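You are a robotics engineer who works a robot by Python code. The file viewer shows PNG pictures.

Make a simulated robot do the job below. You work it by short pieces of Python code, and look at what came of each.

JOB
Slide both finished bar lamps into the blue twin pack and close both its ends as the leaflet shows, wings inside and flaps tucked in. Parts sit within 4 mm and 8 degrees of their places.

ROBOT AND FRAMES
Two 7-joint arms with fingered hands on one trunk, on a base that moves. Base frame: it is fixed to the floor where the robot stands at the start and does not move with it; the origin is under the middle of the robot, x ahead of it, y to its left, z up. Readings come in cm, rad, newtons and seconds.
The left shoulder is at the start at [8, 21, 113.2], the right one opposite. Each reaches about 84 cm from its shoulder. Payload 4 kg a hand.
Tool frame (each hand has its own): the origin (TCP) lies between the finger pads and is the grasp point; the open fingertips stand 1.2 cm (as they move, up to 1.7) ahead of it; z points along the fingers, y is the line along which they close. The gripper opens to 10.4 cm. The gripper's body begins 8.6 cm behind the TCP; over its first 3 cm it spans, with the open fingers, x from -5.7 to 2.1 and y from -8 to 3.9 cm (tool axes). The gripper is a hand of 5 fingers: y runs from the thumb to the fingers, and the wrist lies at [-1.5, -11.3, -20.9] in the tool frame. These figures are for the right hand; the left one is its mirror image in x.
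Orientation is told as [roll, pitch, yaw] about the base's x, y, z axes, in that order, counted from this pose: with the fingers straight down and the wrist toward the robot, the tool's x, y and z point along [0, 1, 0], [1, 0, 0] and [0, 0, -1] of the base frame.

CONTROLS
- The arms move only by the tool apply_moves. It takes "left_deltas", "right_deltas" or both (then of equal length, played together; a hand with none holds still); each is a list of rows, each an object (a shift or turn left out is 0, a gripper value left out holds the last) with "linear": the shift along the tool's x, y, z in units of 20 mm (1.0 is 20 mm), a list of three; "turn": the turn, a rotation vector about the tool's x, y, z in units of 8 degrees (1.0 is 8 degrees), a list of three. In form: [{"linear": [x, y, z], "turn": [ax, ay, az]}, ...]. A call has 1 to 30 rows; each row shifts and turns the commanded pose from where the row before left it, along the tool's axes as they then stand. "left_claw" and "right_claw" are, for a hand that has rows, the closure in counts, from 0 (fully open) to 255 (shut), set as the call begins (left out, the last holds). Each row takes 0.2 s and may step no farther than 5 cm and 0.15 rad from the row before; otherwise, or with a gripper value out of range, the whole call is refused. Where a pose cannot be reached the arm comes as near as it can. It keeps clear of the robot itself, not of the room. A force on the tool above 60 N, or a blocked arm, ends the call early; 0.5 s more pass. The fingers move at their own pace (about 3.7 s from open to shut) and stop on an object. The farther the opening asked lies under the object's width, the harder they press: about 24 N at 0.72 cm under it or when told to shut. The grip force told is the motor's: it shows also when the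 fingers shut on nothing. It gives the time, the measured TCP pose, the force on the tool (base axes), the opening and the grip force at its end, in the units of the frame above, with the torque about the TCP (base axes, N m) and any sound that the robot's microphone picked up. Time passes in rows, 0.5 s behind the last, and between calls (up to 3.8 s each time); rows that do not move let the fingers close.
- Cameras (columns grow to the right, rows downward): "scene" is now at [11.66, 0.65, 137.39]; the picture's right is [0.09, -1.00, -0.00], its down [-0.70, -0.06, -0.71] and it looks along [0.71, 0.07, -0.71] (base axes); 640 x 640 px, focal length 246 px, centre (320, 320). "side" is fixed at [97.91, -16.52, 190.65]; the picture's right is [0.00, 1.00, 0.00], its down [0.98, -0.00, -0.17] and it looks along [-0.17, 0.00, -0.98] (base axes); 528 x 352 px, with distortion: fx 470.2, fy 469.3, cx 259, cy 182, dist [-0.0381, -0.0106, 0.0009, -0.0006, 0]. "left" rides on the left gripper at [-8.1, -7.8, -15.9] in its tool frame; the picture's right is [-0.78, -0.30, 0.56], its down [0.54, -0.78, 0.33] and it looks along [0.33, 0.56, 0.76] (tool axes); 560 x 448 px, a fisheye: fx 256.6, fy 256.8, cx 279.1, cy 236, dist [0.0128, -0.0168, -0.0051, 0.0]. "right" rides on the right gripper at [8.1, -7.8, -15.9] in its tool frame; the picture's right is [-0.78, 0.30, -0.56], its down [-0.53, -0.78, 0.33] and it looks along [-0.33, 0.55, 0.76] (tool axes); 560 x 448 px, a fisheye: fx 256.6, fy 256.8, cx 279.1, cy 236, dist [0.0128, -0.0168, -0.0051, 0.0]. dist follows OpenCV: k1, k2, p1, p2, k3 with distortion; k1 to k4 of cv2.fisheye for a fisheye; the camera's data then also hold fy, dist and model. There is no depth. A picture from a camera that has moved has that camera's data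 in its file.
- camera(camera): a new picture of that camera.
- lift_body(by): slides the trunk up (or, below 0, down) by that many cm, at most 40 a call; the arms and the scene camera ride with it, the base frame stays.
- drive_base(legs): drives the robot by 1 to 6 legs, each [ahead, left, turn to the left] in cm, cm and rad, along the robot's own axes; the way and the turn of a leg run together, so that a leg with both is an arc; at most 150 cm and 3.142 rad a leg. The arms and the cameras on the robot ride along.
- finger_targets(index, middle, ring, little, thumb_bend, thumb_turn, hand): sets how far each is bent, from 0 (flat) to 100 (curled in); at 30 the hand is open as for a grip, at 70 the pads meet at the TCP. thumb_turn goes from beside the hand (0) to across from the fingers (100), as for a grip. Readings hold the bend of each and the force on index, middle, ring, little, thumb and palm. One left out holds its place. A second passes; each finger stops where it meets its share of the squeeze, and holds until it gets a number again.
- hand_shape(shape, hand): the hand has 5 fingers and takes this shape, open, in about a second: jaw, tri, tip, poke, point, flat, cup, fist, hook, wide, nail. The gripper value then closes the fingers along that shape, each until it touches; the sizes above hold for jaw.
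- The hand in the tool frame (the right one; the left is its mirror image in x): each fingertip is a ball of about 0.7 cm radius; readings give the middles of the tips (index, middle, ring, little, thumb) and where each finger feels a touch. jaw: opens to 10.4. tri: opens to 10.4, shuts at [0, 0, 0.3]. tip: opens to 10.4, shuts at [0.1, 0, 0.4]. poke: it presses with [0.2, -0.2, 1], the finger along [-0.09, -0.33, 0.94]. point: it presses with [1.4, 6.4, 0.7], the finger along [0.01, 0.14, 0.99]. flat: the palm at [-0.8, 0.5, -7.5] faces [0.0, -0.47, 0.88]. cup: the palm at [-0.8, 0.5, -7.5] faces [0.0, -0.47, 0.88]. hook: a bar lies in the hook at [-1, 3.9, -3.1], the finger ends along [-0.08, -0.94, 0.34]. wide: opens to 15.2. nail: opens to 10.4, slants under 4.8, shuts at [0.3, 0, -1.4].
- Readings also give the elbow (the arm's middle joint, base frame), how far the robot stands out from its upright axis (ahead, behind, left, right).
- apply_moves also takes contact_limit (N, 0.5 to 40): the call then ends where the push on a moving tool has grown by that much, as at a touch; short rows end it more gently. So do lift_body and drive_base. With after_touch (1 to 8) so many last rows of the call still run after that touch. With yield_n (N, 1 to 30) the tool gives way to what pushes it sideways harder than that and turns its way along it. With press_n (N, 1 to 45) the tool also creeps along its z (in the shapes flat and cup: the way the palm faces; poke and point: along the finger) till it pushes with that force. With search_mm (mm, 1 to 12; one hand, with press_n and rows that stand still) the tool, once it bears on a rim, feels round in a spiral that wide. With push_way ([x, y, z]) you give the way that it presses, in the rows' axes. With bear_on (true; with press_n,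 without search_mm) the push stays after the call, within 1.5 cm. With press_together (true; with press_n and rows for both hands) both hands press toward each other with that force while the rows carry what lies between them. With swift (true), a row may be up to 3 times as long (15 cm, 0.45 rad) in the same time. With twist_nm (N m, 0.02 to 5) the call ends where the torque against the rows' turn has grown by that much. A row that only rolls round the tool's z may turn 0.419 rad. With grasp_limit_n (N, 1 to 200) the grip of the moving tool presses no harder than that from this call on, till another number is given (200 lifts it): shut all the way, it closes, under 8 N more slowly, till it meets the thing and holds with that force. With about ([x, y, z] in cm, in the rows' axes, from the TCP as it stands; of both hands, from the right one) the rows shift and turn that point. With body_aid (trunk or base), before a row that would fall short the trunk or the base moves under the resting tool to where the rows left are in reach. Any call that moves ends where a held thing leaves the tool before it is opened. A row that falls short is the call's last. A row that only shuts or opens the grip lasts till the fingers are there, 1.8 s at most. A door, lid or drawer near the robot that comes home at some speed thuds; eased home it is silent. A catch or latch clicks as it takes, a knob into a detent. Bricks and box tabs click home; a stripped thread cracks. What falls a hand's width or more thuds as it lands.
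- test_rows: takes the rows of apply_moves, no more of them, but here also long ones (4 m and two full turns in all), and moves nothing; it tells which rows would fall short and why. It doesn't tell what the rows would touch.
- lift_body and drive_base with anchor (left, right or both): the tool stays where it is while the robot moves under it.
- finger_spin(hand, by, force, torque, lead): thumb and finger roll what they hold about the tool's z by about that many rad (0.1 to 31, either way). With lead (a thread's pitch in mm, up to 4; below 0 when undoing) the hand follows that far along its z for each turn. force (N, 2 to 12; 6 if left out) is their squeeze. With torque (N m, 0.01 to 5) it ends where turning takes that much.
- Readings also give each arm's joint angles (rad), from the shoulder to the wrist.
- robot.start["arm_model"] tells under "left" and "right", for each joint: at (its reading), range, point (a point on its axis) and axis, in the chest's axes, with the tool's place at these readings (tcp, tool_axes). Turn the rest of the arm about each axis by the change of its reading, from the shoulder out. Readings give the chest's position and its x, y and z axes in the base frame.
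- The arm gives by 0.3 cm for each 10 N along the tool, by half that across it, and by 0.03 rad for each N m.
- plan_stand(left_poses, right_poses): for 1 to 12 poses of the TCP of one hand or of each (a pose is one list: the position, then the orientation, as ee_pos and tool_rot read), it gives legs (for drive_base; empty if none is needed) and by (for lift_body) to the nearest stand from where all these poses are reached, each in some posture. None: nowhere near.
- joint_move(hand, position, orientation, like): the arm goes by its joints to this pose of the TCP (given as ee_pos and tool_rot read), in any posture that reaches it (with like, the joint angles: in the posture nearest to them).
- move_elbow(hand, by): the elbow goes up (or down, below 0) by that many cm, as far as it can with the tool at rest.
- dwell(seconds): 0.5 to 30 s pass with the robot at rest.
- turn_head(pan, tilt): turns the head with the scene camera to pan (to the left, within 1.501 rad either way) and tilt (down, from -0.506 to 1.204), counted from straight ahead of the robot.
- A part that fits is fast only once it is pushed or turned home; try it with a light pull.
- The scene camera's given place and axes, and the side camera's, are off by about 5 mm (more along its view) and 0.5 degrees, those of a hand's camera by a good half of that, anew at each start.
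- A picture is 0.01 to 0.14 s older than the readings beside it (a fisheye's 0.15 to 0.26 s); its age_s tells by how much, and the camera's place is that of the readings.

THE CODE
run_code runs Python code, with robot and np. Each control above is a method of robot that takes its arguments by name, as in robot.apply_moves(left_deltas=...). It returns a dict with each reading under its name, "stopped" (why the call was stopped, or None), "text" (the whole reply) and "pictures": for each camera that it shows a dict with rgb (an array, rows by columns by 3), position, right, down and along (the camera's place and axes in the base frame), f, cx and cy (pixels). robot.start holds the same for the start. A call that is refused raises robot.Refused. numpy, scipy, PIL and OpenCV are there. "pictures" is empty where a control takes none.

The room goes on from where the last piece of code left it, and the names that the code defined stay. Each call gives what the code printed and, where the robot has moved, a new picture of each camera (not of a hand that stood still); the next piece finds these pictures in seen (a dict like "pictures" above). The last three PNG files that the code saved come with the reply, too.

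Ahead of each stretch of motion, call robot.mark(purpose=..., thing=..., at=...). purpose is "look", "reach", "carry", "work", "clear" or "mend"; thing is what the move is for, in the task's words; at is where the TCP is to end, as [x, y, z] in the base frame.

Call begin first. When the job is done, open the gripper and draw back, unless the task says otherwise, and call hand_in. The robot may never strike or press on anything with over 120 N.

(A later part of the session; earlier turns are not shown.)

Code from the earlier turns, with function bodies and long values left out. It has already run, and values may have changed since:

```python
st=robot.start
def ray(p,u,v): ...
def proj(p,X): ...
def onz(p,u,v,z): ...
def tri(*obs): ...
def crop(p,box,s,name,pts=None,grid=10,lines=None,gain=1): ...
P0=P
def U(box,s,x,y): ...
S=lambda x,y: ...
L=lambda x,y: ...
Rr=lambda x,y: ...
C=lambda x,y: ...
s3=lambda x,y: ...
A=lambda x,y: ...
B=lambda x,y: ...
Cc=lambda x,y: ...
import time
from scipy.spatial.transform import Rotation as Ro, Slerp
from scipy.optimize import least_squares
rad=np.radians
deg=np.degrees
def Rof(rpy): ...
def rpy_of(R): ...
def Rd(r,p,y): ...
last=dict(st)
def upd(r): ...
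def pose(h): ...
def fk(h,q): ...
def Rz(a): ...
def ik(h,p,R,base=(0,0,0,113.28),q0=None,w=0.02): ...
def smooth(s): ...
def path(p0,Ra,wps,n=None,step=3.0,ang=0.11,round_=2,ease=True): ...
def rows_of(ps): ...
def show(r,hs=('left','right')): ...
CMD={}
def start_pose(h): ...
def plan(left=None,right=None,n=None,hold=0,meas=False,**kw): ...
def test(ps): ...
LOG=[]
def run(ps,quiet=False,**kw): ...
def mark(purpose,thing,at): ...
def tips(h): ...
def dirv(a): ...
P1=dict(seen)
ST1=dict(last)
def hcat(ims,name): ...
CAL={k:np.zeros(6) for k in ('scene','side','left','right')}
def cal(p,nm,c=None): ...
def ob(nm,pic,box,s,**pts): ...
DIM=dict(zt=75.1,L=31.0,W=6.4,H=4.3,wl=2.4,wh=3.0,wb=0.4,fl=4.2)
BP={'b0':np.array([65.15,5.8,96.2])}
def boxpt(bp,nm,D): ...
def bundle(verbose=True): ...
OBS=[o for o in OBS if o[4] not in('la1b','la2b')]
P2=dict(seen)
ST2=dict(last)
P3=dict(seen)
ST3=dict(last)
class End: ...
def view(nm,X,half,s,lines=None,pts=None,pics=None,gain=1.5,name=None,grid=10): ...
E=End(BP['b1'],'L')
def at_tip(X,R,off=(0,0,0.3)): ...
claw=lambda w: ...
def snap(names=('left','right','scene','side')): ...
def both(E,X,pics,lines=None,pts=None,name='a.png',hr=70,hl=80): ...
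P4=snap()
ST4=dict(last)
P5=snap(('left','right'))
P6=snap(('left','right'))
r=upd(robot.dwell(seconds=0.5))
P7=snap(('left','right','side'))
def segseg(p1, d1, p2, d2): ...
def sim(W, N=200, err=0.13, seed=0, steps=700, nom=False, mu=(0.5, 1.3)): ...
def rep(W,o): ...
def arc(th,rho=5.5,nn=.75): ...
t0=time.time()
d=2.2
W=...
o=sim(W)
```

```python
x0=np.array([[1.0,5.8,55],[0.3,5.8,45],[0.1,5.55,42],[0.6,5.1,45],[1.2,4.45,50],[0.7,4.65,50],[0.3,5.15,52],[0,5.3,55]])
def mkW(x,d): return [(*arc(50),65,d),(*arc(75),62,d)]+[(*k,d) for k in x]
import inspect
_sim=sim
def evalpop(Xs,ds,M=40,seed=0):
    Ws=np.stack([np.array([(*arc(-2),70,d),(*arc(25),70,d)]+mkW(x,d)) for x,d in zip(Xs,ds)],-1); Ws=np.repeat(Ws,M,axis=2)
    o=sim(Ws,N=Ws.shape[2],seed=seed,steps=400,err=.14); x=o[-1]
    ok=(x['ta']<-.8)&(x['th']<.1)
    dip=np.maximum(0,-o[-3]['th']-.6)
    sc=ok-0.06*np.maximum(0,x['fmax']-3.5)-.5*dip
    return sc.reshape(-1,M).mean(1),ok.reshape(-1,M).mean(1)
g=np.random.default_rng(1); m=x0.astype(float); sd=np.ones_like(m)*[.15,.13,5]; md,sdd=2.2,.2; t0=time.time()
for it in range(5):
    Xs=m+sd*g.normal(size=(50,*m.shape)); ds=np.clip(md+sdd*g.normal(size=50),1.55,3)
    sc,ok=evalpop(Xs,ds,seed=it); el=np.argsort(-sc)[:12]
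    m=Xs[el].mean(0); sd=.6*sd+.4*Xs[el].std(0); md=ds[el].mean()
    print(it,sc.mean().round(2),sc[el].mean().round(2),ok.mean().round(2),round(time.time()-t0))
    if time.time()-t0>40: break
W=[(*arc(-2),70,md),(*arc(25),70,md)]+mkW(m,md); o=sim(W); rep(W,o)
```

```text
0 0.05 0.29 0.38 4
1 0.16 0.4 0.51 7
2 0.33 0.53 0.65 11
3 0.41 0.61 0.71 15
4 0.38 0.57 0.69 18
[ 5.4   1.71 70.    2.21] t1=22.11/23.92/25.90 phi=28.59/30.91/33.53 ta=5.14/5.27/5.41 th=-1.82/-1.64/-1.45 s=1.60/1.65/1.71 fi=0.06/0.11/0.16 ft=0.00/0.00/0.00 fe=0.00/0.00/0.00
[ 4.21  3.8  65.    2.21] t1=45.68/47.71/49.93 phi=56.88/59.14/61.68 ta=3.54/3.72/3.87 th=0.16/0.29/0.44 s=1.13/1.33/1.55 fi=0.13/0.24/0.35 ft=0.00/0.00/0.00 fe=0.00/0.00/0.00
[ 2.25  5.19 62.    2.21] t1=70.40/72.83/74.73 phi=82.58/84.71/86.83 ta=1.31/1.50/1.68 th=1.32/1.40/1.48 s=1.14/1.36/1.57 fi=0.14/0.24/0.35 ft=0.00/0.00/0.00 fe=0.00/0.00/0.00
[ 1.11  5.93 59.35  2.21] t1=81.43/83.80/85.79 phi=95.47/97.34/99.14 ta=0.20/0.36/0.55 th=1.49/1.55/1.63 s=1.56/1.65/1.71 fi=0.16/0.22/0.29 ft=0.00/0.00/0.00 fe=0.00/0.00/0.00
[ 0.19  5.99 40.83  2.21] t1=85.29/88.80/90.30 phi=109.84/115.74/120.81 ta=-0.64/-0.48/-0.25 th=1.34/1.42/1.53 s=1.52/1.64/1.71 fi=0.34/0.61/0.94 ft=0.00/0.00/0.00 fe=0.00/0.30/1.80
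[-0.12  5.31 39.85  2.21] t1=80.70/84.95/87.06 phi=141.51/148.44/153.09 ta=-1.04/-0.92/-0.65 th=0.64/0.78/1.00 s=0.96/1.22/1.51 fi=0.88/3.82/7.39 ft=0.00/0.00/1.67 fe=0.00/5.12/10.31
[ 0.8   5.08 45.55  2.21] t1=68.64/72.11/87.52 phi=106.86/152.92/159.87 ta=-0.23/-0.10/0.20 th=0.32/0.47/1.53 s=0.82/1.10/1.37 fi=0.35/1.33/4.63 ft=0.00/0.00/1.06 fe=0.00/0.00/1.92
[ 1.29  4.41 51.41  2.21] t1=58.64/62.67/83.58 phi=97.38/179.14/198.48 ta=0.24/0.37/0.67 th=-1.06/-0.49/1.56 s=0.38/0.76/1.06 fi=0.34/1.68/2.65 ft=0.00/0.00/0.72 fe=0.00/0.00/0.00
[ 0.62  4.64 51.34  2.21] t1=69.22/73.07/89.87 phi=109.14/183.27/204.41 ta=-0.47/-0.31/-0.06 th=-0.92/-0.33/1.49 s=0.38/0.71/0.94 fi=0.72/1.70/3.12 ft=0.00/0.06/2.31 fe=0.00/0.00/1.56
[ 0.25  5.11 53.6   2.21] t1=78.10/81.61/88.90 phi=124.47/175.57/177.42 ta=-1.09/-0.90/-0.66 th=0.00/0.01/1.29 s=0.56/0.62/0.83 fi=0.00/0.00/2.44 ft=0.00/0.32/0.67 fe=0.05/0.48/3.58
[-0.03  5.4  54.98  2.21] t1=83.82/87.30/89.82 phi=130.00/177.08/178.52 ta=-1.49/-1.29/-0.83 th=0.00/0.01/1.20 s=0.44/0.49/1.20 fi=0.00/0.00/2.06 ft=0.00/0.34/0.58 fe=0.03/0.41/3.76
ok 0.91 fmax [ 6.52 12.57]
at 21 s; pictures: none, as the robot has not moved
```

```python
d=2.2
W=[(*arc(-2),70,d),(*arc(25),68,d),(*arc(50),60,d),(*arc(75),52,d),(1.05,5.85,47,d),(0.2,5.85,45,d),(0.05,5.4,45,d),(0.45,5.05,45,d),(0.9,4.7,45,d),(1.25,4.43,45,d),(0.62,4.66,45,d),(0.25,5.12,45,d),(-0.4,5.3,45,d)]
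rep(W,sim(W))
def RT(E,p): return Rd(0,-p,E.yaw)
IX=np.array([0,1.1,0.33])
def ix(E,a,h,p,l=0): return at_tip(E(a,l,h),RT(E,p),IX)
def slerp(Ra,Rb,s): return Slerp([0,1],Ro.from_matrix([Ra,Rb]))(s).as_matrix()
from scipy.interpolate import CubicSpline
def curve(pts,n):
    pts=np.array(pts,float); t=np.r_[0,np.cumsum(np.linalg.norm(np.diff(pts,axis=0),axis=1))]
    return CubicSpline(t,pts,bc_type='natural')(np.linspace(0,t[-1],n+1))
p0,Ra=start_pose('left'); c0=E.inv(p0+Ra@[0,0,.3]); n=18
cs=curve([c0,(6.2,-.1,2.0),(7.9,-.3,0.3),(7.6,-.4,-1.8),(5.95,-.4,-2.15)],n)
psU=[at_tip(E(*c),slerp(Ra,RT(E,70),min(1,i/14))) for i,c in enumerate(cs)]
psA=[ix(E,*arc(t),np.interp(t,[0,25,50,75],[70,68,60,52]),l=np.interp(t,[0,50],[-.4,0])) for t in(4,12,20,28,36,44,52)]
test({'left':psU+psA})
for p,R in psU[::2]: print(E.inv(p+R@IX),E.inv(p+R@(IX*[1,-1,1])),E.inv(p+R@[4.5,0,-5]))
```

```text
[ 5.4   1.71 68.    2.2 ] t1=22.19/24.03/26.05 phi=28.69/31.07/33.64 ta=5.14/5.27/5.40 th=-1.81/-1.63/-1.44 s=1.61/1.66/1.71 fi=0.06/0.10/0.16 ft=0.00/0.00/0.00 fe=0.00/0.00/0.00
[ 4.21  3.8  60.    2.2 ] t1=45.68/47.71/49.93 phi=56.88/59.14/61.68 ta=3.54/3.72/3.87 th=0.16/0.29/0.44 s=1.13/1.33/1.55 fi=0.13/0.24/0.35 ft=0.00/0.00/0.00 fe=0.00/0.00/0.00
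[ 2.25  5.19 52.    2.2 ] t1=70.40/72.83/74.73 phi=82.58/84.71/86.83 ta=1.31/1.50/1.68 th=1.32/1.40/1.48 s=1.14/1.36/1.57 fi=0.14/0.24/0.35 ft=0.00/0.00/0.00 fe=0.00/0.00/0.00
[ 1.05  5.85 47.    2.2 ] t1=82.65/84.75/86.67 phi=96.05/98.02/99.89 ta=0.10/0.27/0.46 th=1.49/1.56/1.63 s=1.46/1.63/1.71 fi=0.17/0.22/0.30 ft=0.00/0.00/0.00 fe=0.00/0.00/0.00
[ 0.2   5.85 45.    2.2 ] t1=87.87/89.19/90.47 phi=109.01/116.22/123.26 ta=-0.69/-0.55/-0.39 th=1.29/1.42/1.53 s=1.36/1.59/1.69 fi=0.32/0.66/1.45 ft=0.00/0.00/0.00 fe=0.20/0.94/3.10
[ 0.05  5.4  45.    2.2 ] t1=84.36/86.28/88.80 phi=125.88/139.49/146.49 ta=-0.97/-0.84/-0.71 th=0.85/0.99/1.28 s=0.92/1.15/1.39 fi=0.90/1.76/5.00 ft=0.00/0.00/0.00 fe=0.00/1.06/6.52
[ 0.45  5.05 45.    2.2 ] t1=76.01/78.29/90.20 phi=110.18/156.07/158.88 ta=-0.76/-0.53/-0.40 th=0.45/0.50/1.51 s=0.64/0.91/1.17 fi=0.90/2.57/8.64 ft=0.00/0.00/0.20 fe=0.00/0.94/5.24
[ 0.9  4.7 45.   2.2] t1=67.72/71.22/89.93 phi=93.23/165.70/186.90 ta=-0.25/-0.09/0.24 th=-0.54/0.04/1.63 s=0.48/0.69/1.04 fi=0.24/1.51/12.70 ft=0.00/0.00/0.00 fe=0.00/0.00/5.27
[ 1.25  4.43 45.    2.2 ] t1=61.24/65.27/85.96 phi=86.91/181.15/194.86 ta=0.11/0.32/0.73 th=-0.96/-0.48/1.62 s=0.33/0.56/0.98 fi=0.23/1.68/2.77 ft=0.00/0.00/0.00 fe=0.00/0.00/0.00
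[ 0.62  4.66 45.    2.2 ] t1=70.89/74.89/91.43 phi=99.34/182.38/198.59 ta=-0.57/-0.36/-0.03 th=-0.80/-0.27/1.60 s=0.35/0.55/0.93 fi=0.38/1.93/5.03 ft=0.00/0.00/0.48 fe=0.00/0.00/6.36
[ 0.25  5.12 45.    2.2 ] t1=75.39/79.41/90.46 phi=118.40/173.73/176.30 ta=-0.89/-0.70/-0.50 th=0.01/0.01/1.39 s=0.71/0.87/1.01 fi=0.00/0.00/4.21 ft=0.00/0.26/0.54 fe=0.04/0.52/7.41
[-0.4  5.3 45.   2.2] t1=85.82/89.29/102.55 phi=115.86/176.84/182.20 ta=-1.60/-1.38/-1.03 th=-0.13/0.01/1.35 s=0.63/0.76/1.35 fi=0.00/0.00/5.48 ft=0.00/0.28/0.50 fe=0.00/0.40/15.75
ok 0.69 fmax [ 9.12 16.13]
n 25 every row is in reach
left fingertips at the last pose, as now bent (base frame): [[49.5, 19.3, 79.5], [46.2, 23.8, 80.1], [46.7, 25.6, 80.3], [47.2, 26.9, 80.5], [48.1, 20.7, 76.3]]
[3.28 1.03 2.11] [ 3.29 -1.17  2.1 ] [10.23 -0.05  2.69]
[4.2  1.01 2.41] [ 4.46 -1.13  1.98] [11.25  0.72  2.52]
[5.1  0.92 2.59] [ 5.58 -1.05  1.76] [12.14  1.5   2.38]
[5.98 0.75 2.54] [ 6.63 -0.96  1.32] [12.88  2.22  2.18]
[6.78 0.49 2.15] [ 7.55 -0.87  0.61] [13.42  2.86  1.83]
[7.36 0.19 1.44] [ 8.19 -0.75 -0.37] [13.66  3.39  1.32]
[ 7.6  -0.11  0.43] [ 8.42 -0.59 -1.55] [13.47  3.81  0.69]
[ 7.39 -0.39 -0.54] [ 8.15 -0.39 -2.6 ] [12.78  4.11  0.25]
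[ 6.64 -0.41 -1.04] [ 7.39 -0.41 -3.11] [12.02  4.09 -0.25]
[ 5.55 -0.4  -1.13] [ 6.3  -0.4  -3.19] [10.93  4.1  -0.34]
at 21 s; pictures: scene, side
```

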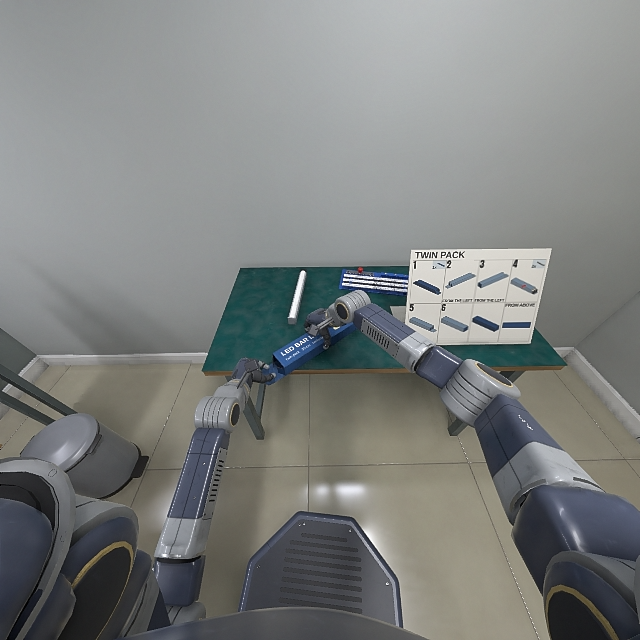

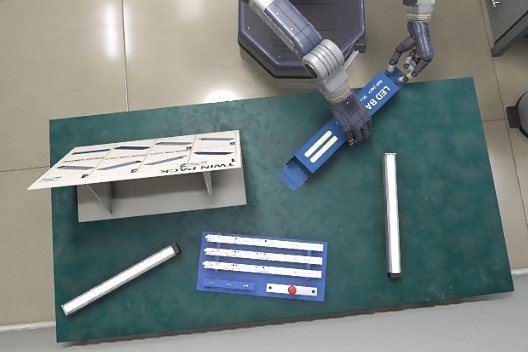

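```python
mark('reach','left flap',psU[-1][0])
r=run({'left':psU},left_claw=claw(0.8),contact_limit=8)
print(E.inv(tips('left')),last['left_fingertips'])
P8=snap(('left','right'))
both(E,E(3,0,1.5),P8,E.wire(57,61),tips('left')[[0,4]])
```

```text
left err [-0.05  0.01 -0.1 ] [-0.2  -0.06  0.15]
t 26.4 stopped: None
left pos [47.37, 20.83, 72.95] rot [ -0.3 -70.2 -45.1] F [-1.3, 1.3, -0.8] T [-0.04, -0.06, 0.02] w 0.83 gf 0.1 ff [2.4, 0.0, 0.0, 0.1, 0.0, 0.0] q [-1.785, -0.684, 1.079, 0.864, 0.195, 1.321, 0.513] elb [10.6, 40.84, 90.82]
  | left_touch: [[-0.08, 2.31, -0.62], -, -, -, -]
  | right_touch: [[0.59, 3.15, 0.45], [-1.15, 3.15, 0.4], [-2.78, 3.14, 0.01], -, [-0.05, -3.36, 0.28]]
  | left joints allow a turn about the tool's z of: [0.175, -4.712]
  | robot x, y, heading: [0.01, 0.23, 0.003]
  | chest position: [0.32, 0.16, 113.18]
[[ 5.49 -0.5  -1.23]
 [10.9   0.46 -0.97]
 [11.72  2.03 -1.02]
 [12.4   3.15 -0.88]
 [ 6.43 -0.42 -3.31]] [[-0.07, 1.13, 0.43], [0.9, -0.46, -4.75], [2.47, -0.78, -5.5], [3.59, -0.88, -6.18], [0.01, -1.15, 0.25]]
right box (5, 87, 145, 227) s 6
left box (192, 160, 352, 320) s 5
at 26 s; pictures: scene, left, side, a.png
```

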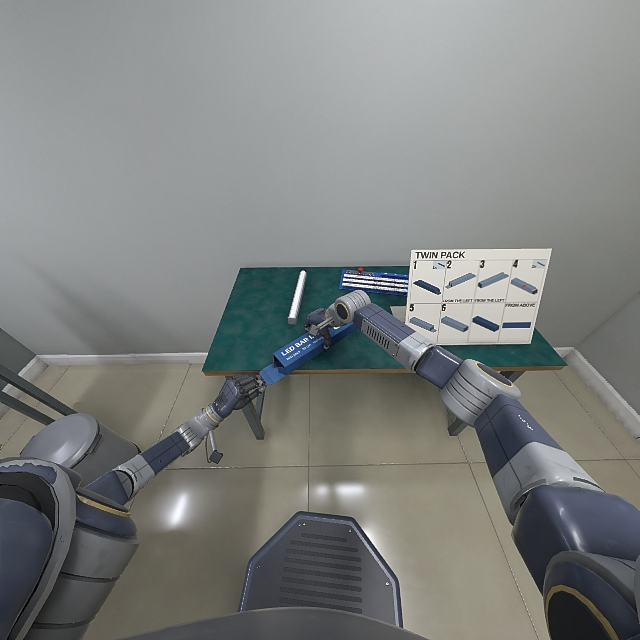

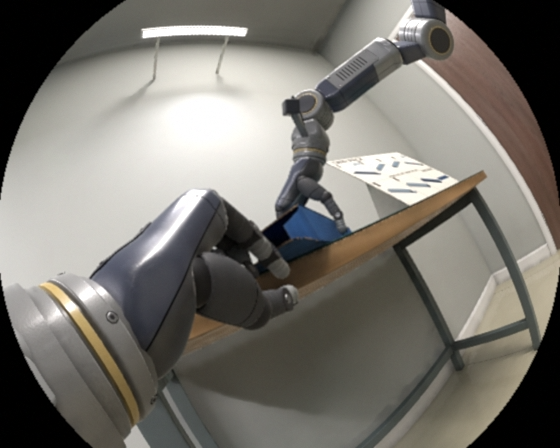

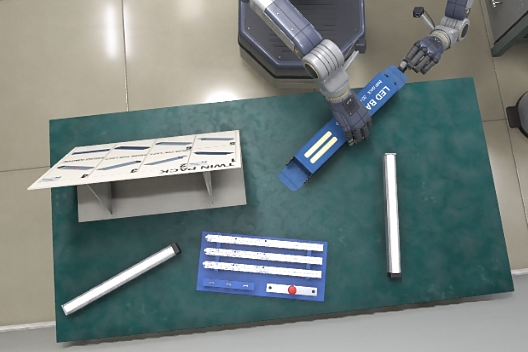

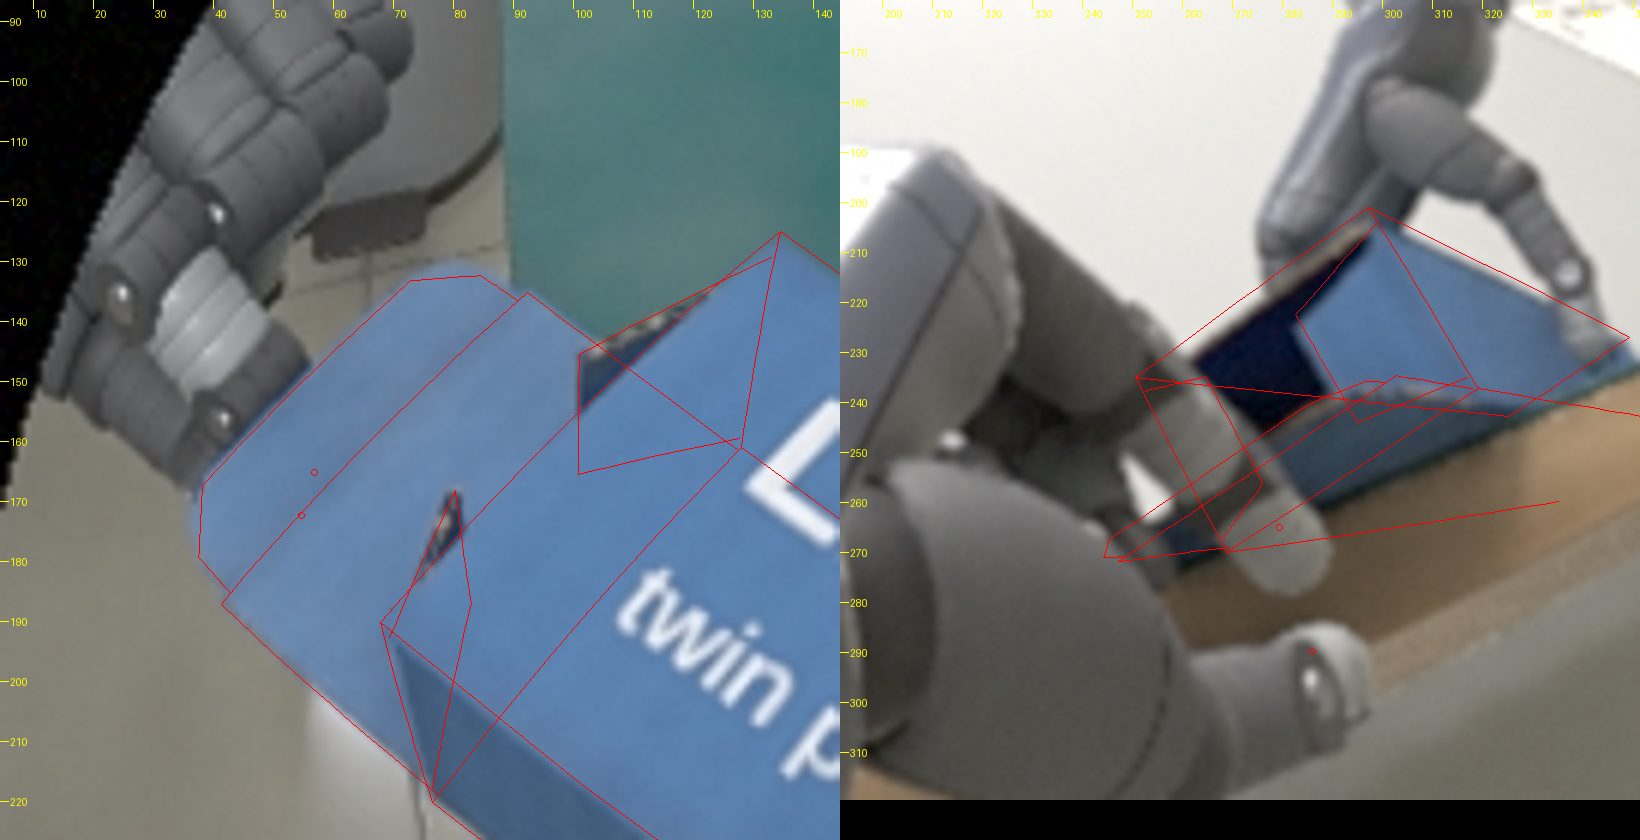

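```python
TK=[(1.08,5.9,50),(0.2,5.95,43),(-0.15,5.35,42),(0.7,5.07,44),(1.29,4.41,48),(0.62,4.64,50),(0.25,5.11,50),(-0.4,5.35,50)]
rest=[ix(E,*arc(t),p) for t,p in((60,57),(68,54),(76,52))]+[ix(E,*k) for k in TK]
rr=test({'left':[start_pose('left')]+psA+rest})
mark('work','left flap',psA[-1][0])
r=run({'left':[start_pose('left')]+psA},contact_limit=5)
print(E.inv(tips('left'))[[0,4]],last['left_fingertips'])
P9=snap(('left','right'))
both(E,E(2,0,3),P9,E.wire(80,80,50,12),tips('left')[[0,4]])
both(E,E(2,0,3),P9,name='b.png')
```

```text
n 18 every row is in reach
left fingertips at the last pose, as now bent (base frame): [[52.3, 16.3, 80.3], [49.6, 20.4, 82.4], [50.2, 22.1, 82.7], [50.5, 23.4, 83.0], [51.3, 17.4, 78.6]]
left err [ 0.16  0.03 -0.17] [-0.33  0.01  0.14]
t 29.1 stopped: None
left pos [48.79, 20.19, 78.09] rot [ -0.5 -59.6 -45. ] F [0.4, 0.0, -0.3] T [0.05, 0.04, -0.02] w 0.72 gf 0.1 ff [0.0, 0.0, 0.0, 0.0, 1.0, 0.1] q [-1.651, -0.881, 1.025, 1.292, 0.147, 0.901, 0.625] elb [8.18, 44.89, 94.73]
  | left_touch: [-, -, -, -, [0.03, -0.74, 0.94]]
  | right_touch: [[0.58, 3.16, 0.38], [-1.04, 3.06, 0.42], [-2.69, 2.92, -0.07], -, [0.03, -3.22, 0.32]]
  | left joints allow a turn about the tool's z of: [0.873, -4.014]
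  | robot x, y, heading: [0.01, 0.23, 0.003]
  | chest position: [0.3, 0.17, 113.18]
[[3.81 0.1  3.7 ]
 [5.14 0.17 1.75]] [[-0.04, 1.12, 0.52], [0.9, -0.46, -4.75], [2.47, -0.78, -5.5], [3.59, -0.88, -6.18], [0.04, -1.23, 0.36]]
right box (13, 81, 153, 221) s 6
left box (211, 187, 371, 347) s 5
right box (13, 81, 153, 221) s 6
left box (211, 187, 371, 347) s 5
at 29 s; pictures: scene, left, side, a.png, b.png
```

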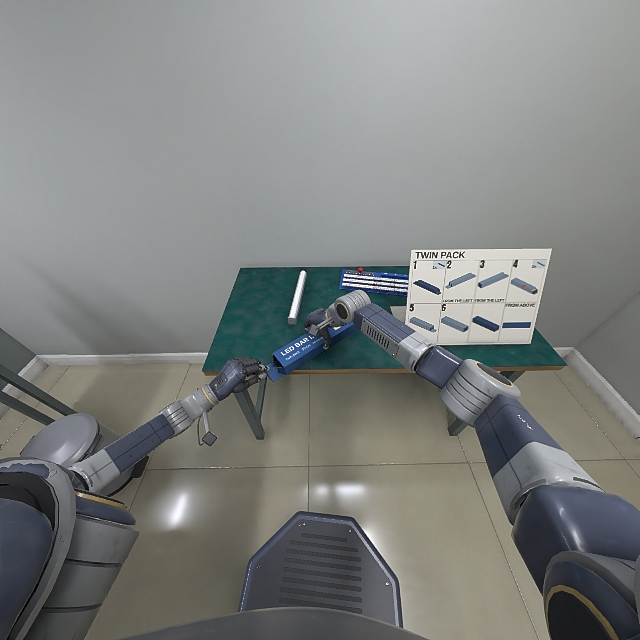

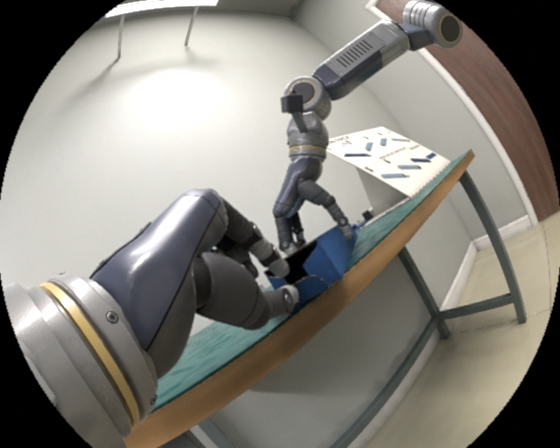

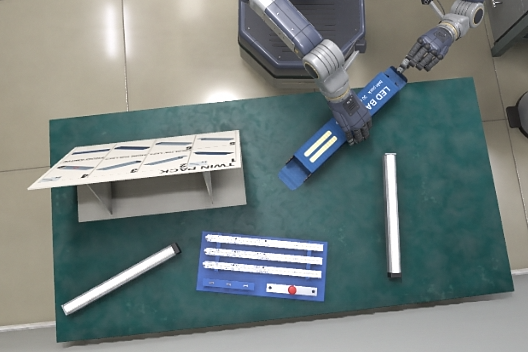

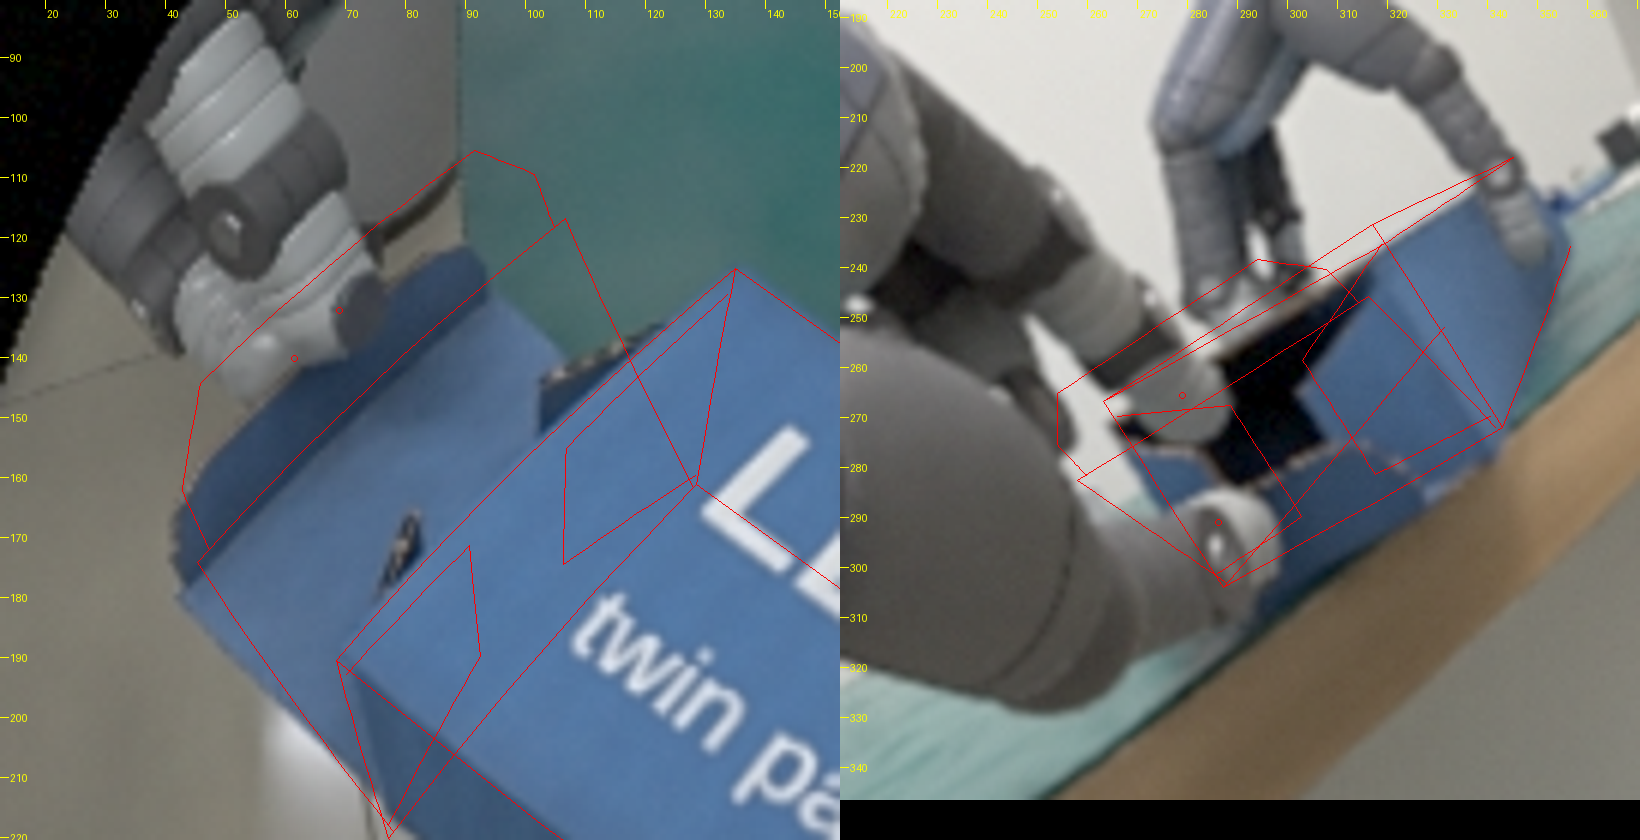

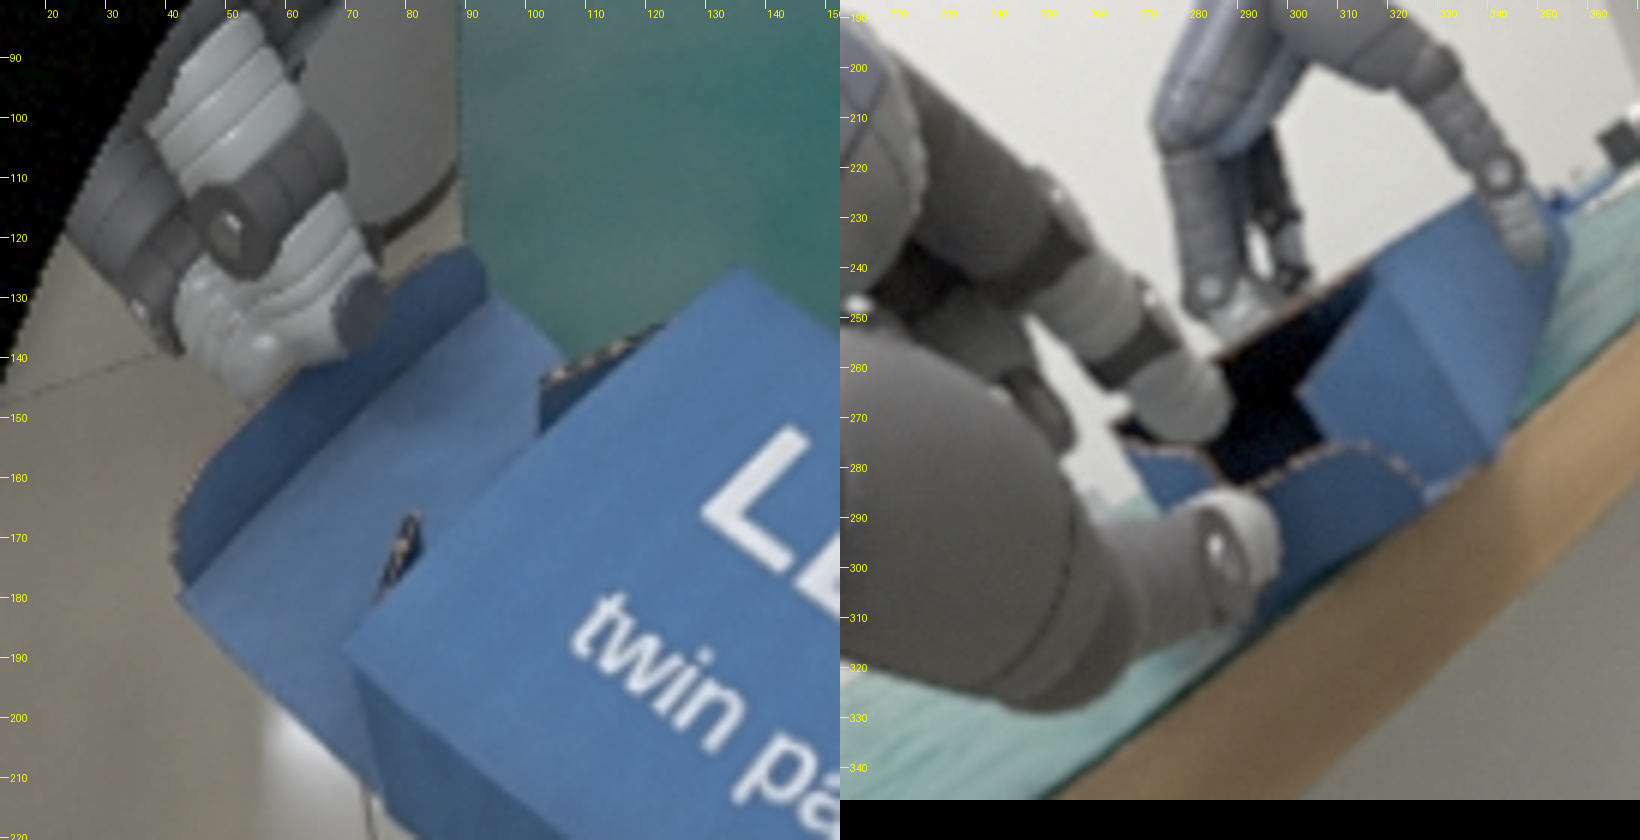

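```python
ST9=dict(last); CMD9=CMD['left']
crop(P9['left'],(250,210,370,320),10,'a.png',gain=1.7)
crop(P8['left'],(240,190,360,310),10,'b.png',gain=1.7)
crop(P9['right'],(30,100,150,200),10,'c.png',gain=1.7)
```

```text
at 29 s; pictures: a.png, b.png, c.png
```

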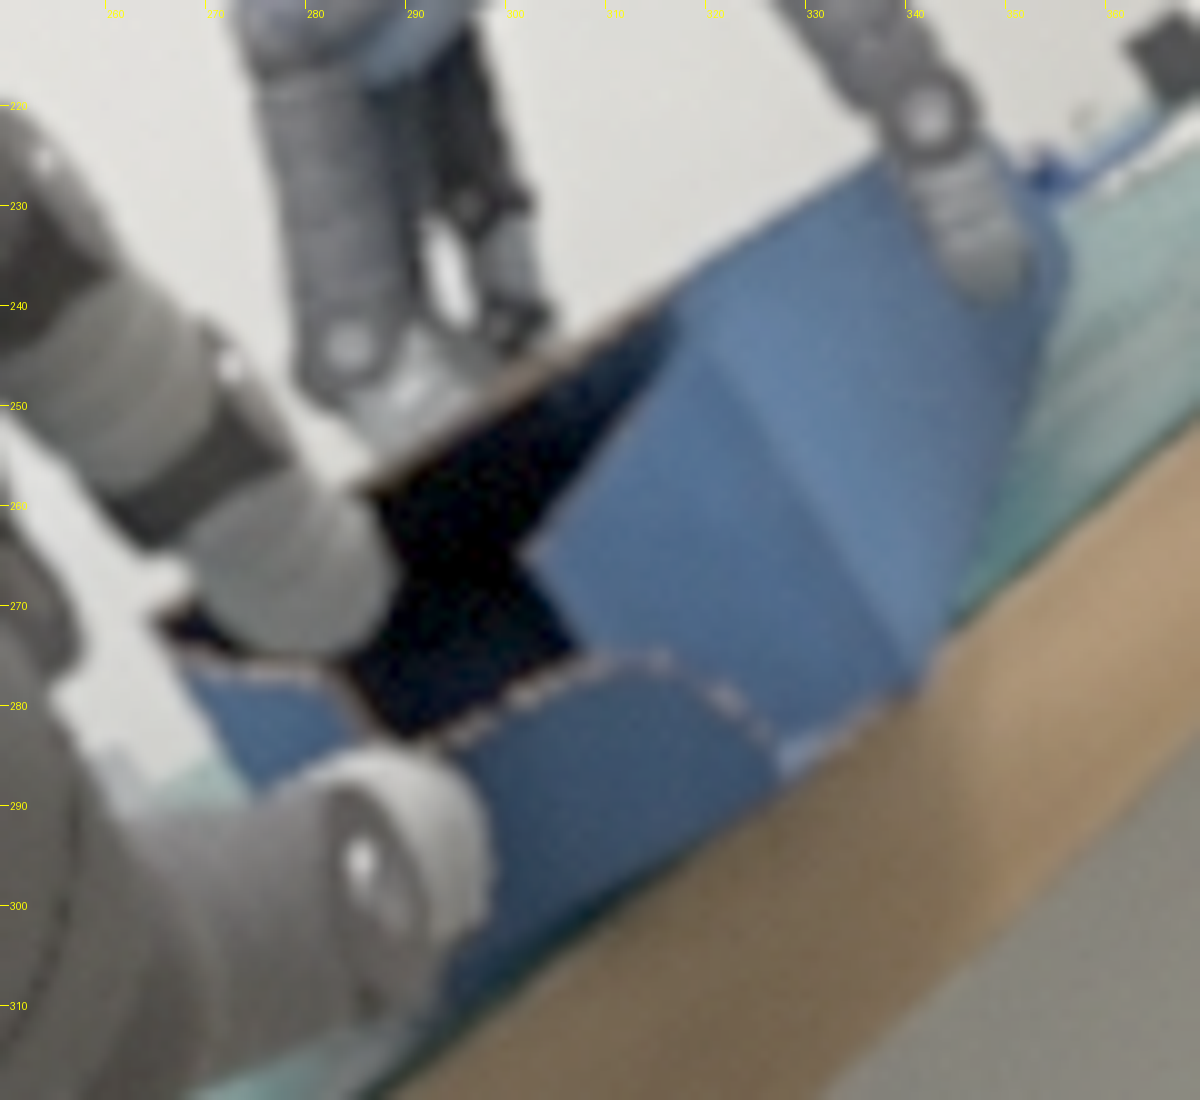

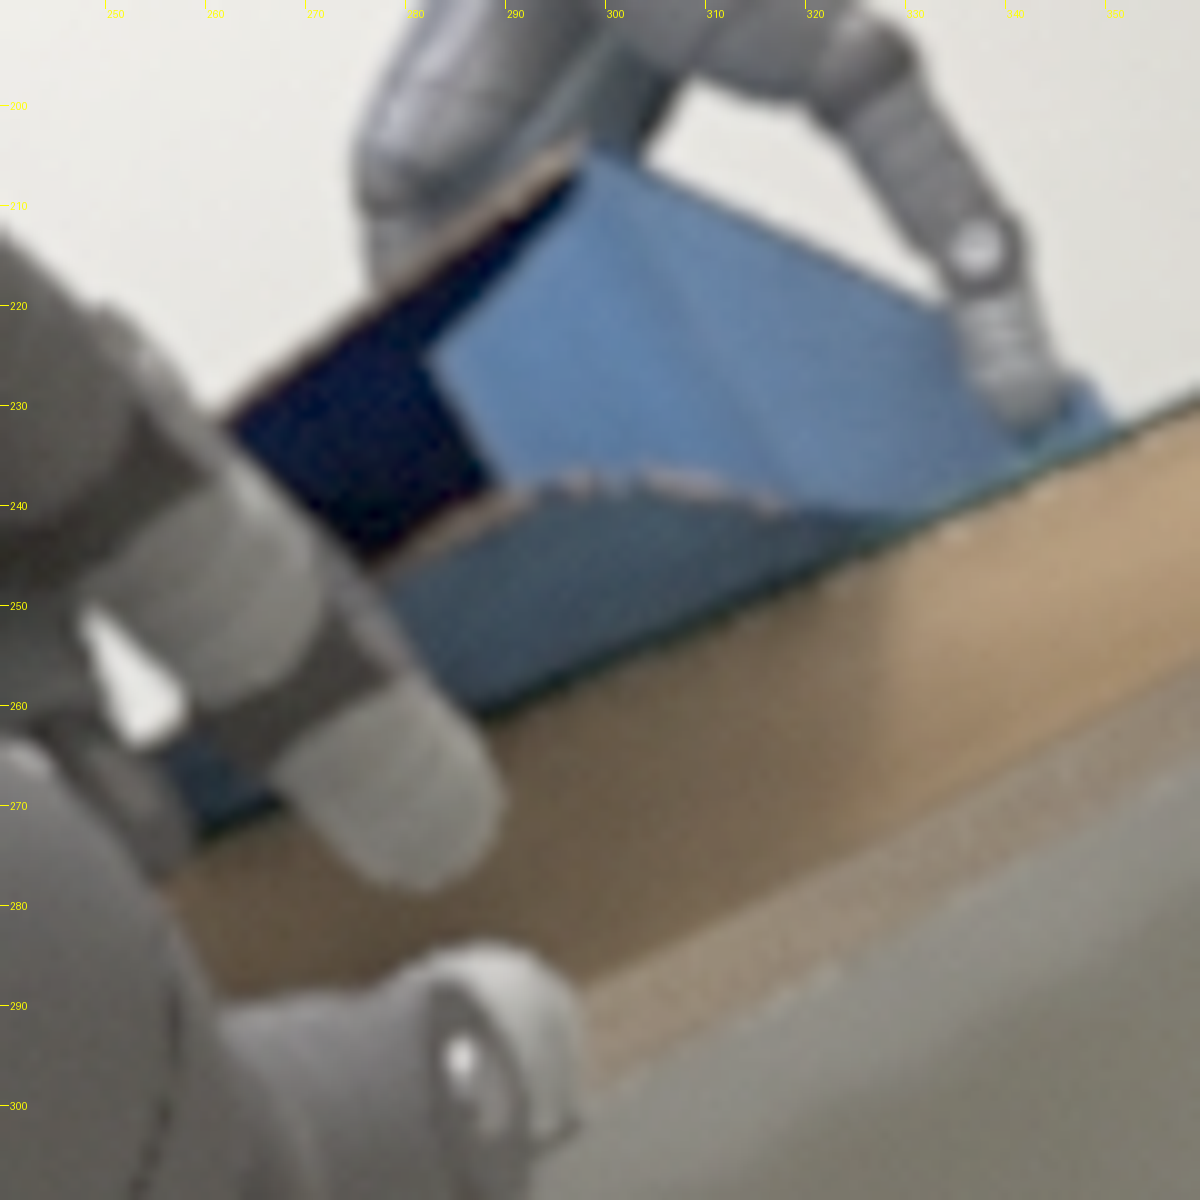

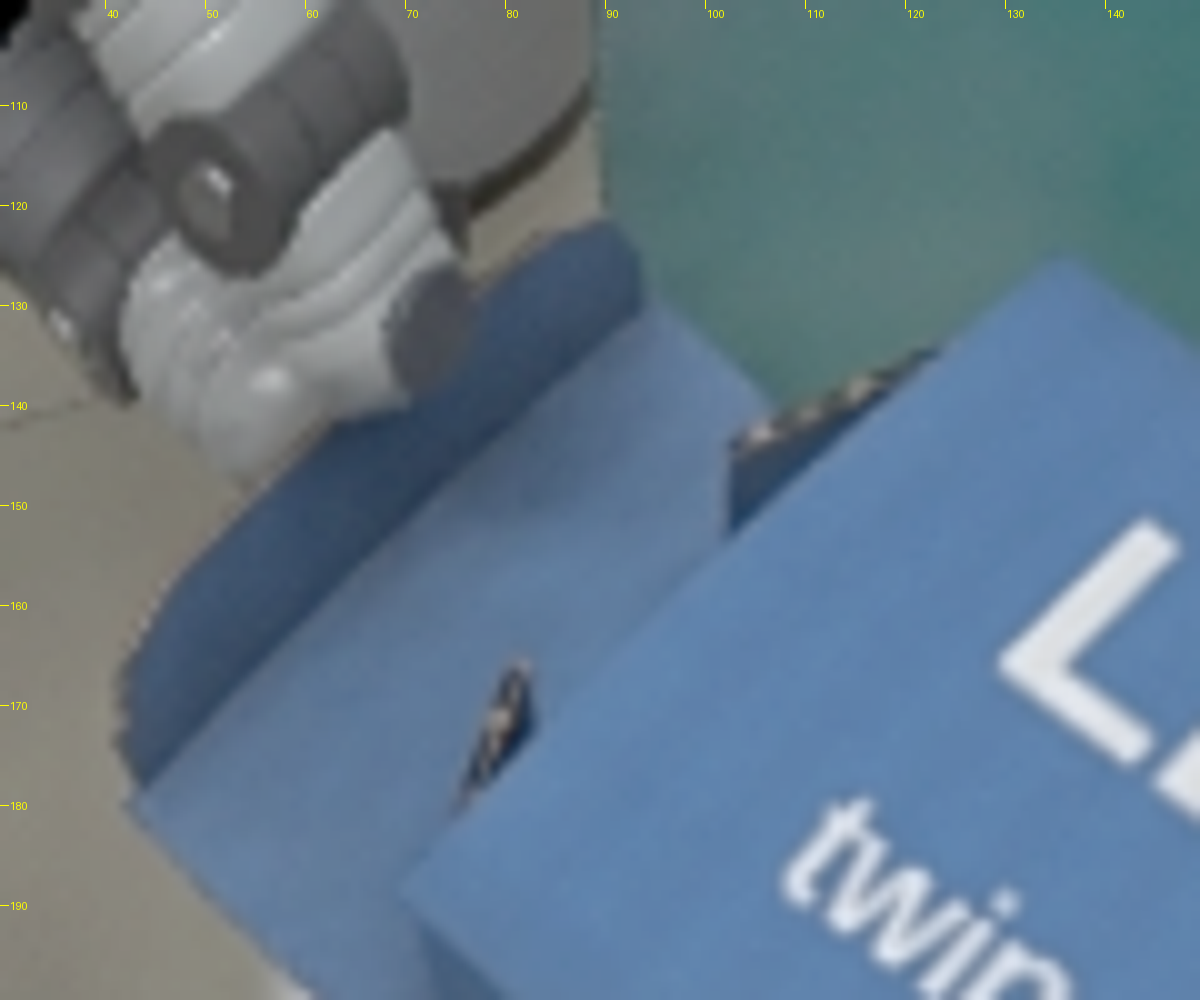

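```python
ST8=LOG[-2]
def mount(h,pairs):
    ps=[];Ms=[]
    for c,S_ in pairs:
        p=np.array(S_[h+'_ee_pos']); R=Rof(S_[h+'_tool_rot']); ps.append(R.T@(c['position']-p)); Ms.append(R.T@np.array([c['right'],c['down'],c['along']]).T)
    return np.array(ps),Ro.from_matrix(Ms).mean().as_matrix()
pl,Ml=mount('left',[(P0['left'],st),(P1['left'],ST1),(P4['left'],ST4),(P8['left'],ST8),(P9['left'],ST9),(P5['left'],LOG[5]),(P6['left'],LOG[6])])
pr,Mr=mount('right',[(P0['right'],st),(P1['right'],ST1),(P2['right'],ST2),(P3['right'],ST3)])
print(pl,pl.mean(0),pr.mean(0)); print(Ml.round(4).tolist(),Mr.round(4).tolist())
MT={}
for h,M,sx in(('left',Ml,-1),('right',Mr,1)):
    q=dict(P1[h]); q.update(position=np.array([8.08*sx,-7.8,-15.9]),right=M[:,0],down=M[:,1],along=M[:,2]); MT[h]=q
TOBS=[('left',(280.3,266.7),(-.04,1.12,.45)),('left',(277.6,262.0),(-.05,1.67,.37)),('left',(268.2,220),(-.56,5.83,.35)),('left',(254.5,231.2),(1.11,5.87,.42)),('left',(238.2,238.2),(2.76,5.95,0)),
('right',(282,230),(.58,5.25,.42)),('right',(316.2,245.8),(-2.8,5.43,.01)),('right',(299.8,237.3),(-1.14,5.4,.37))]
ob('left',P9['left'],(250,210),10,b1_tNL=(676,283),b1_bNL=(922,693),b1_tFL=(140,612))
ob('left',P8['left'],(240,190),10,b1_tNL=(585,135))
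ob('left',P4['left'],(224,216),10,b1_tFL=(715,80),b1_tNL=(1040,820),b1_wFL=(415,243),b1_wNL=(655,962),b1_vNL=(603,1080),b1_vFL=(380,425))
ob('left',P7['left'],(260,220),8,b1_tFL=(422,24),b1_tNL=(702,588))
ob('right',P9['right'],(30,100),10,b1_tFL=(1066,250))
def bundle():
    free=sorted({o[4] for o in OBS if '_' not in o[4]}); cams=list(CAL); bps=list(BP); dk=list(DIM)
    pics=list({id(o[1]):o[1] for o in OBS})
    X0=[tri(*[(o[1],o[2],o[3]) for o in OBS if o[4]==k])[0] for k in free]
    x0=np.r_[np.concatenate([CAL[c] for c in cams]),[DIM[k] for k in dk],np.concatenate([BP[b] for b in bps]),np.concatenate(X0),np.zeros(6*len(pics))]
    def un(x):
        c={k:x[6*i:6*i+6] for i,k in enumerate(cams)}; j=24
        D=dict(zip(dk,x[j:j+len(dk)])); j+=len(dk)
        b={k:x[j+3*i:j+3*i+3] for i,k in enumerate(bps)}; j+=3*len(bps)
        F={k:x[j+3*i:j+3*i+3] for i,k in enumerate(free)}; j+=3*len(free)
        return c,D,b,F,{k:x[j+6*i:j+6*i+6] for i,k in enumerate(pics)}
    def f(x):
        c,D,b,F,pn=un(x); res=[]; cache={}
        for nm,pic,u,v,k in OBS:
            if id(pic) not in cache: cache[id(pic)]=cal(pic,nm,c[nm]+pn[id(pic)])
            X=F[k] if k in F else boxpt(b[k.split('_')[0]],k.split('_')[1],D)
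            res+=list((proj(cache[id(pic)],X)[0]-[u,v])/0.5)
        for h,uv,X in TOBS: res+=list((proj(cal(MT[h],h,c[h]),X)[0]-uv)/1.5)
        for k in cams:
            s=1 if k in('scene','side') else .55
            res+=list(c[k][:3]/(.4*s))+list(c[k][3:]/(rad(.4)*s))
        for k in pics: res+=list(pn[k][:3]/.08)+list(pn[k][3:]/.0015)
        return np.array(res)
    s=least_squares(f,x0,loss='soft_l1',f_scale=1.5,x_scale='jac',max_nfev=25); c,D,b,F,pn=un(s.x)
    CAL.update(c); DIM.update(D); BP.update(b)
    r=s.fun[:2*len(OBS)].reshape(-1,2)*.5
    print('rms px',np.sqrt((r**2).mean()),[(o[0],o[4],e.round(1).tolist()) for o,e in zip(OBS,r) if abs(e).max()>1.2]); print('tips',s.fun[2*len(OBS):2*len(OBS)+2*len(TOBS)]*1.5)
    for k in cams: print(k,c[k][:3],deg(c[k][3:]))
    print({k:round(float(v),2) for k,v in D.items()}); print(b); print([v[:3].round(2).tolist() for v in pn.values()]); return F,pn
FP,PN=bundle()
E=End(BP['b1'],'L'); print(E.o,E.yaw)
cL=cal(P9['left'],'left',CAL['left']+PN[id(P9['left'])]); cR=cal(P9['right'],'right',CAL['right']+PN[id(P9['right'])])
l9=lambda x,y:(cL,*U((250,210),10,x,y)); r9=lambda x,y:(cR,*U((30,100),10,x,y))
for n,a,b in [('crease near',l9(795,780),r9(122,805)),('wing tip near',l9(520,555),r9(522,660)),('wing tip far',l9(335,672),r9(728,442)),('index',l9(308,572),r9(385,320)),('thumb',l9(390,850),r9(275,400))]:
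    X,e=tri(a,b); print(n,E.inv(X),e)
print('reading',E.inv(tips('left')[[0,4]]),'cmd',E.inv(CMD9[0]+CMD9[1]@[-.04,1.12,.45]))
def onplane(p,u,v,X0,nrm):
    o,d=ray(p,u,v); return o+d*((X0-o)@nrm)/(d@nrm)
print('tongue tip',E.inv(onplane(*r9(300,450),E(0,-.3,0),E.l)),E.inv(onplane(*l9(520,700),E(0,-1.2,0),E.l)))
print('crease far',E.inv(onplane(*r9(655,298),E(0,3.15,0),E.l)))
```

```text
[[ -8.08  -7.93 -15.92]
 [ -7.98  -7.63 -15.74]
 [ -7.99  -7.75 -16.  ]
 [ -8.06  -8.01 -15.93]
 [ -8.09  -7.97 -15.95]
 [ -8.12  -7.81 -15.84]
 [ -7.96  -7.6  -15.72]] [ -8.04  -7.81 -15.87] [  8.07  -7.88 -15.92]
[[-0.7758, 0.5347, 0.335], [-0.2956, -0.7771, 0.5557], [0.5574, 0.3321, 0.7609]] [[-0.7755, -0.5348, -0.3356], [0.2954, -0.7771, 0.5558], [-0.558, 0.3319, 0.7606]]
rms px 0.38078380903829295 [('right', 'b1_tNL', [0.2, -1.2]), ('left', 'b1_wNL', [1.3, 0.4]), ('left', 'b1_bNL', [1.2, -0.6]), ('left', 'b1_tFL', [-0.5, 1.2])]
tips [-0.47  1.9  -0.28  0.56 -0.41  0.41 -0.29 -0.58 -0.15 -0.08  2.01 -0.77  0.14  0.93  0.13  1.11]
scene [ 0.04 -0.07 -0.56] [-0.17  0.    0.03]
side [-0.15  0.15 -0.45] [-0.02  0.19 -0.21]
left [ 0.19  0.2  -0.2 ] [-0.01  0.01  0.2 ]
right [ 0.19 -0.17  0.38] [-0.08 -0.11 -0.01]
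{'zt': 74.94, 'L': 31.35, 'W': 6.48, 'H': 4.44, 'wl': 2.38, 'wh': 3.04, 'wb': 0.48, 'fl': 4.34}
{'b0': array([65.08,  5.77, 96.39]), 'b1': array([ 63.15,   5.54, 134.23])}
[[-0.01, 0.02, -0.01], [0.05, 0.0, -0.03], [-0.02, -0.02, -0.01], [0.0, -0.0, -0.02], [-0.08, -0.01, -0.0], [0.04, 0.01, 0.04], [0.05, -0.06, 0.04], [0.01, 0.03, -0.0], [0.0, -0.02, -0.0], [0.03, -0.2, -0.05], [-0.04, 0.03, 0.01], [-0.05, -0.04, -0.0], [0.03, 0.03, 0.02], [-0.0, 0.02, 0.01]]
[52.21 16.77 74.94] -45.76606966038013
crease near [ 4.41 -3.    0.73] [0.02, 0.02]
wing tip near [ 1.24 -1.02  3.09] [0.03, 0.03]
wing tip far [1.31 1.14 3.11] [0.05, 0.05]
index [ 3.65 -0.21  4.02] [0.02, 0.02]
thumb [ 5.34 -0.27  1.95] [0.03, 0.03]
reading [[ 3.82 -0.1   3.85]
 [ 5.15 -0.03  1.91]] cmd [ 3.97 -0.24  4.05]
tongue tip [ 4.97 -0.3   1.7 ] [ 3.71 -1.2   2.25]
crease far [4.22 3.15 0.86]
at 29 s; pictures: none, as the robot has not moved
```

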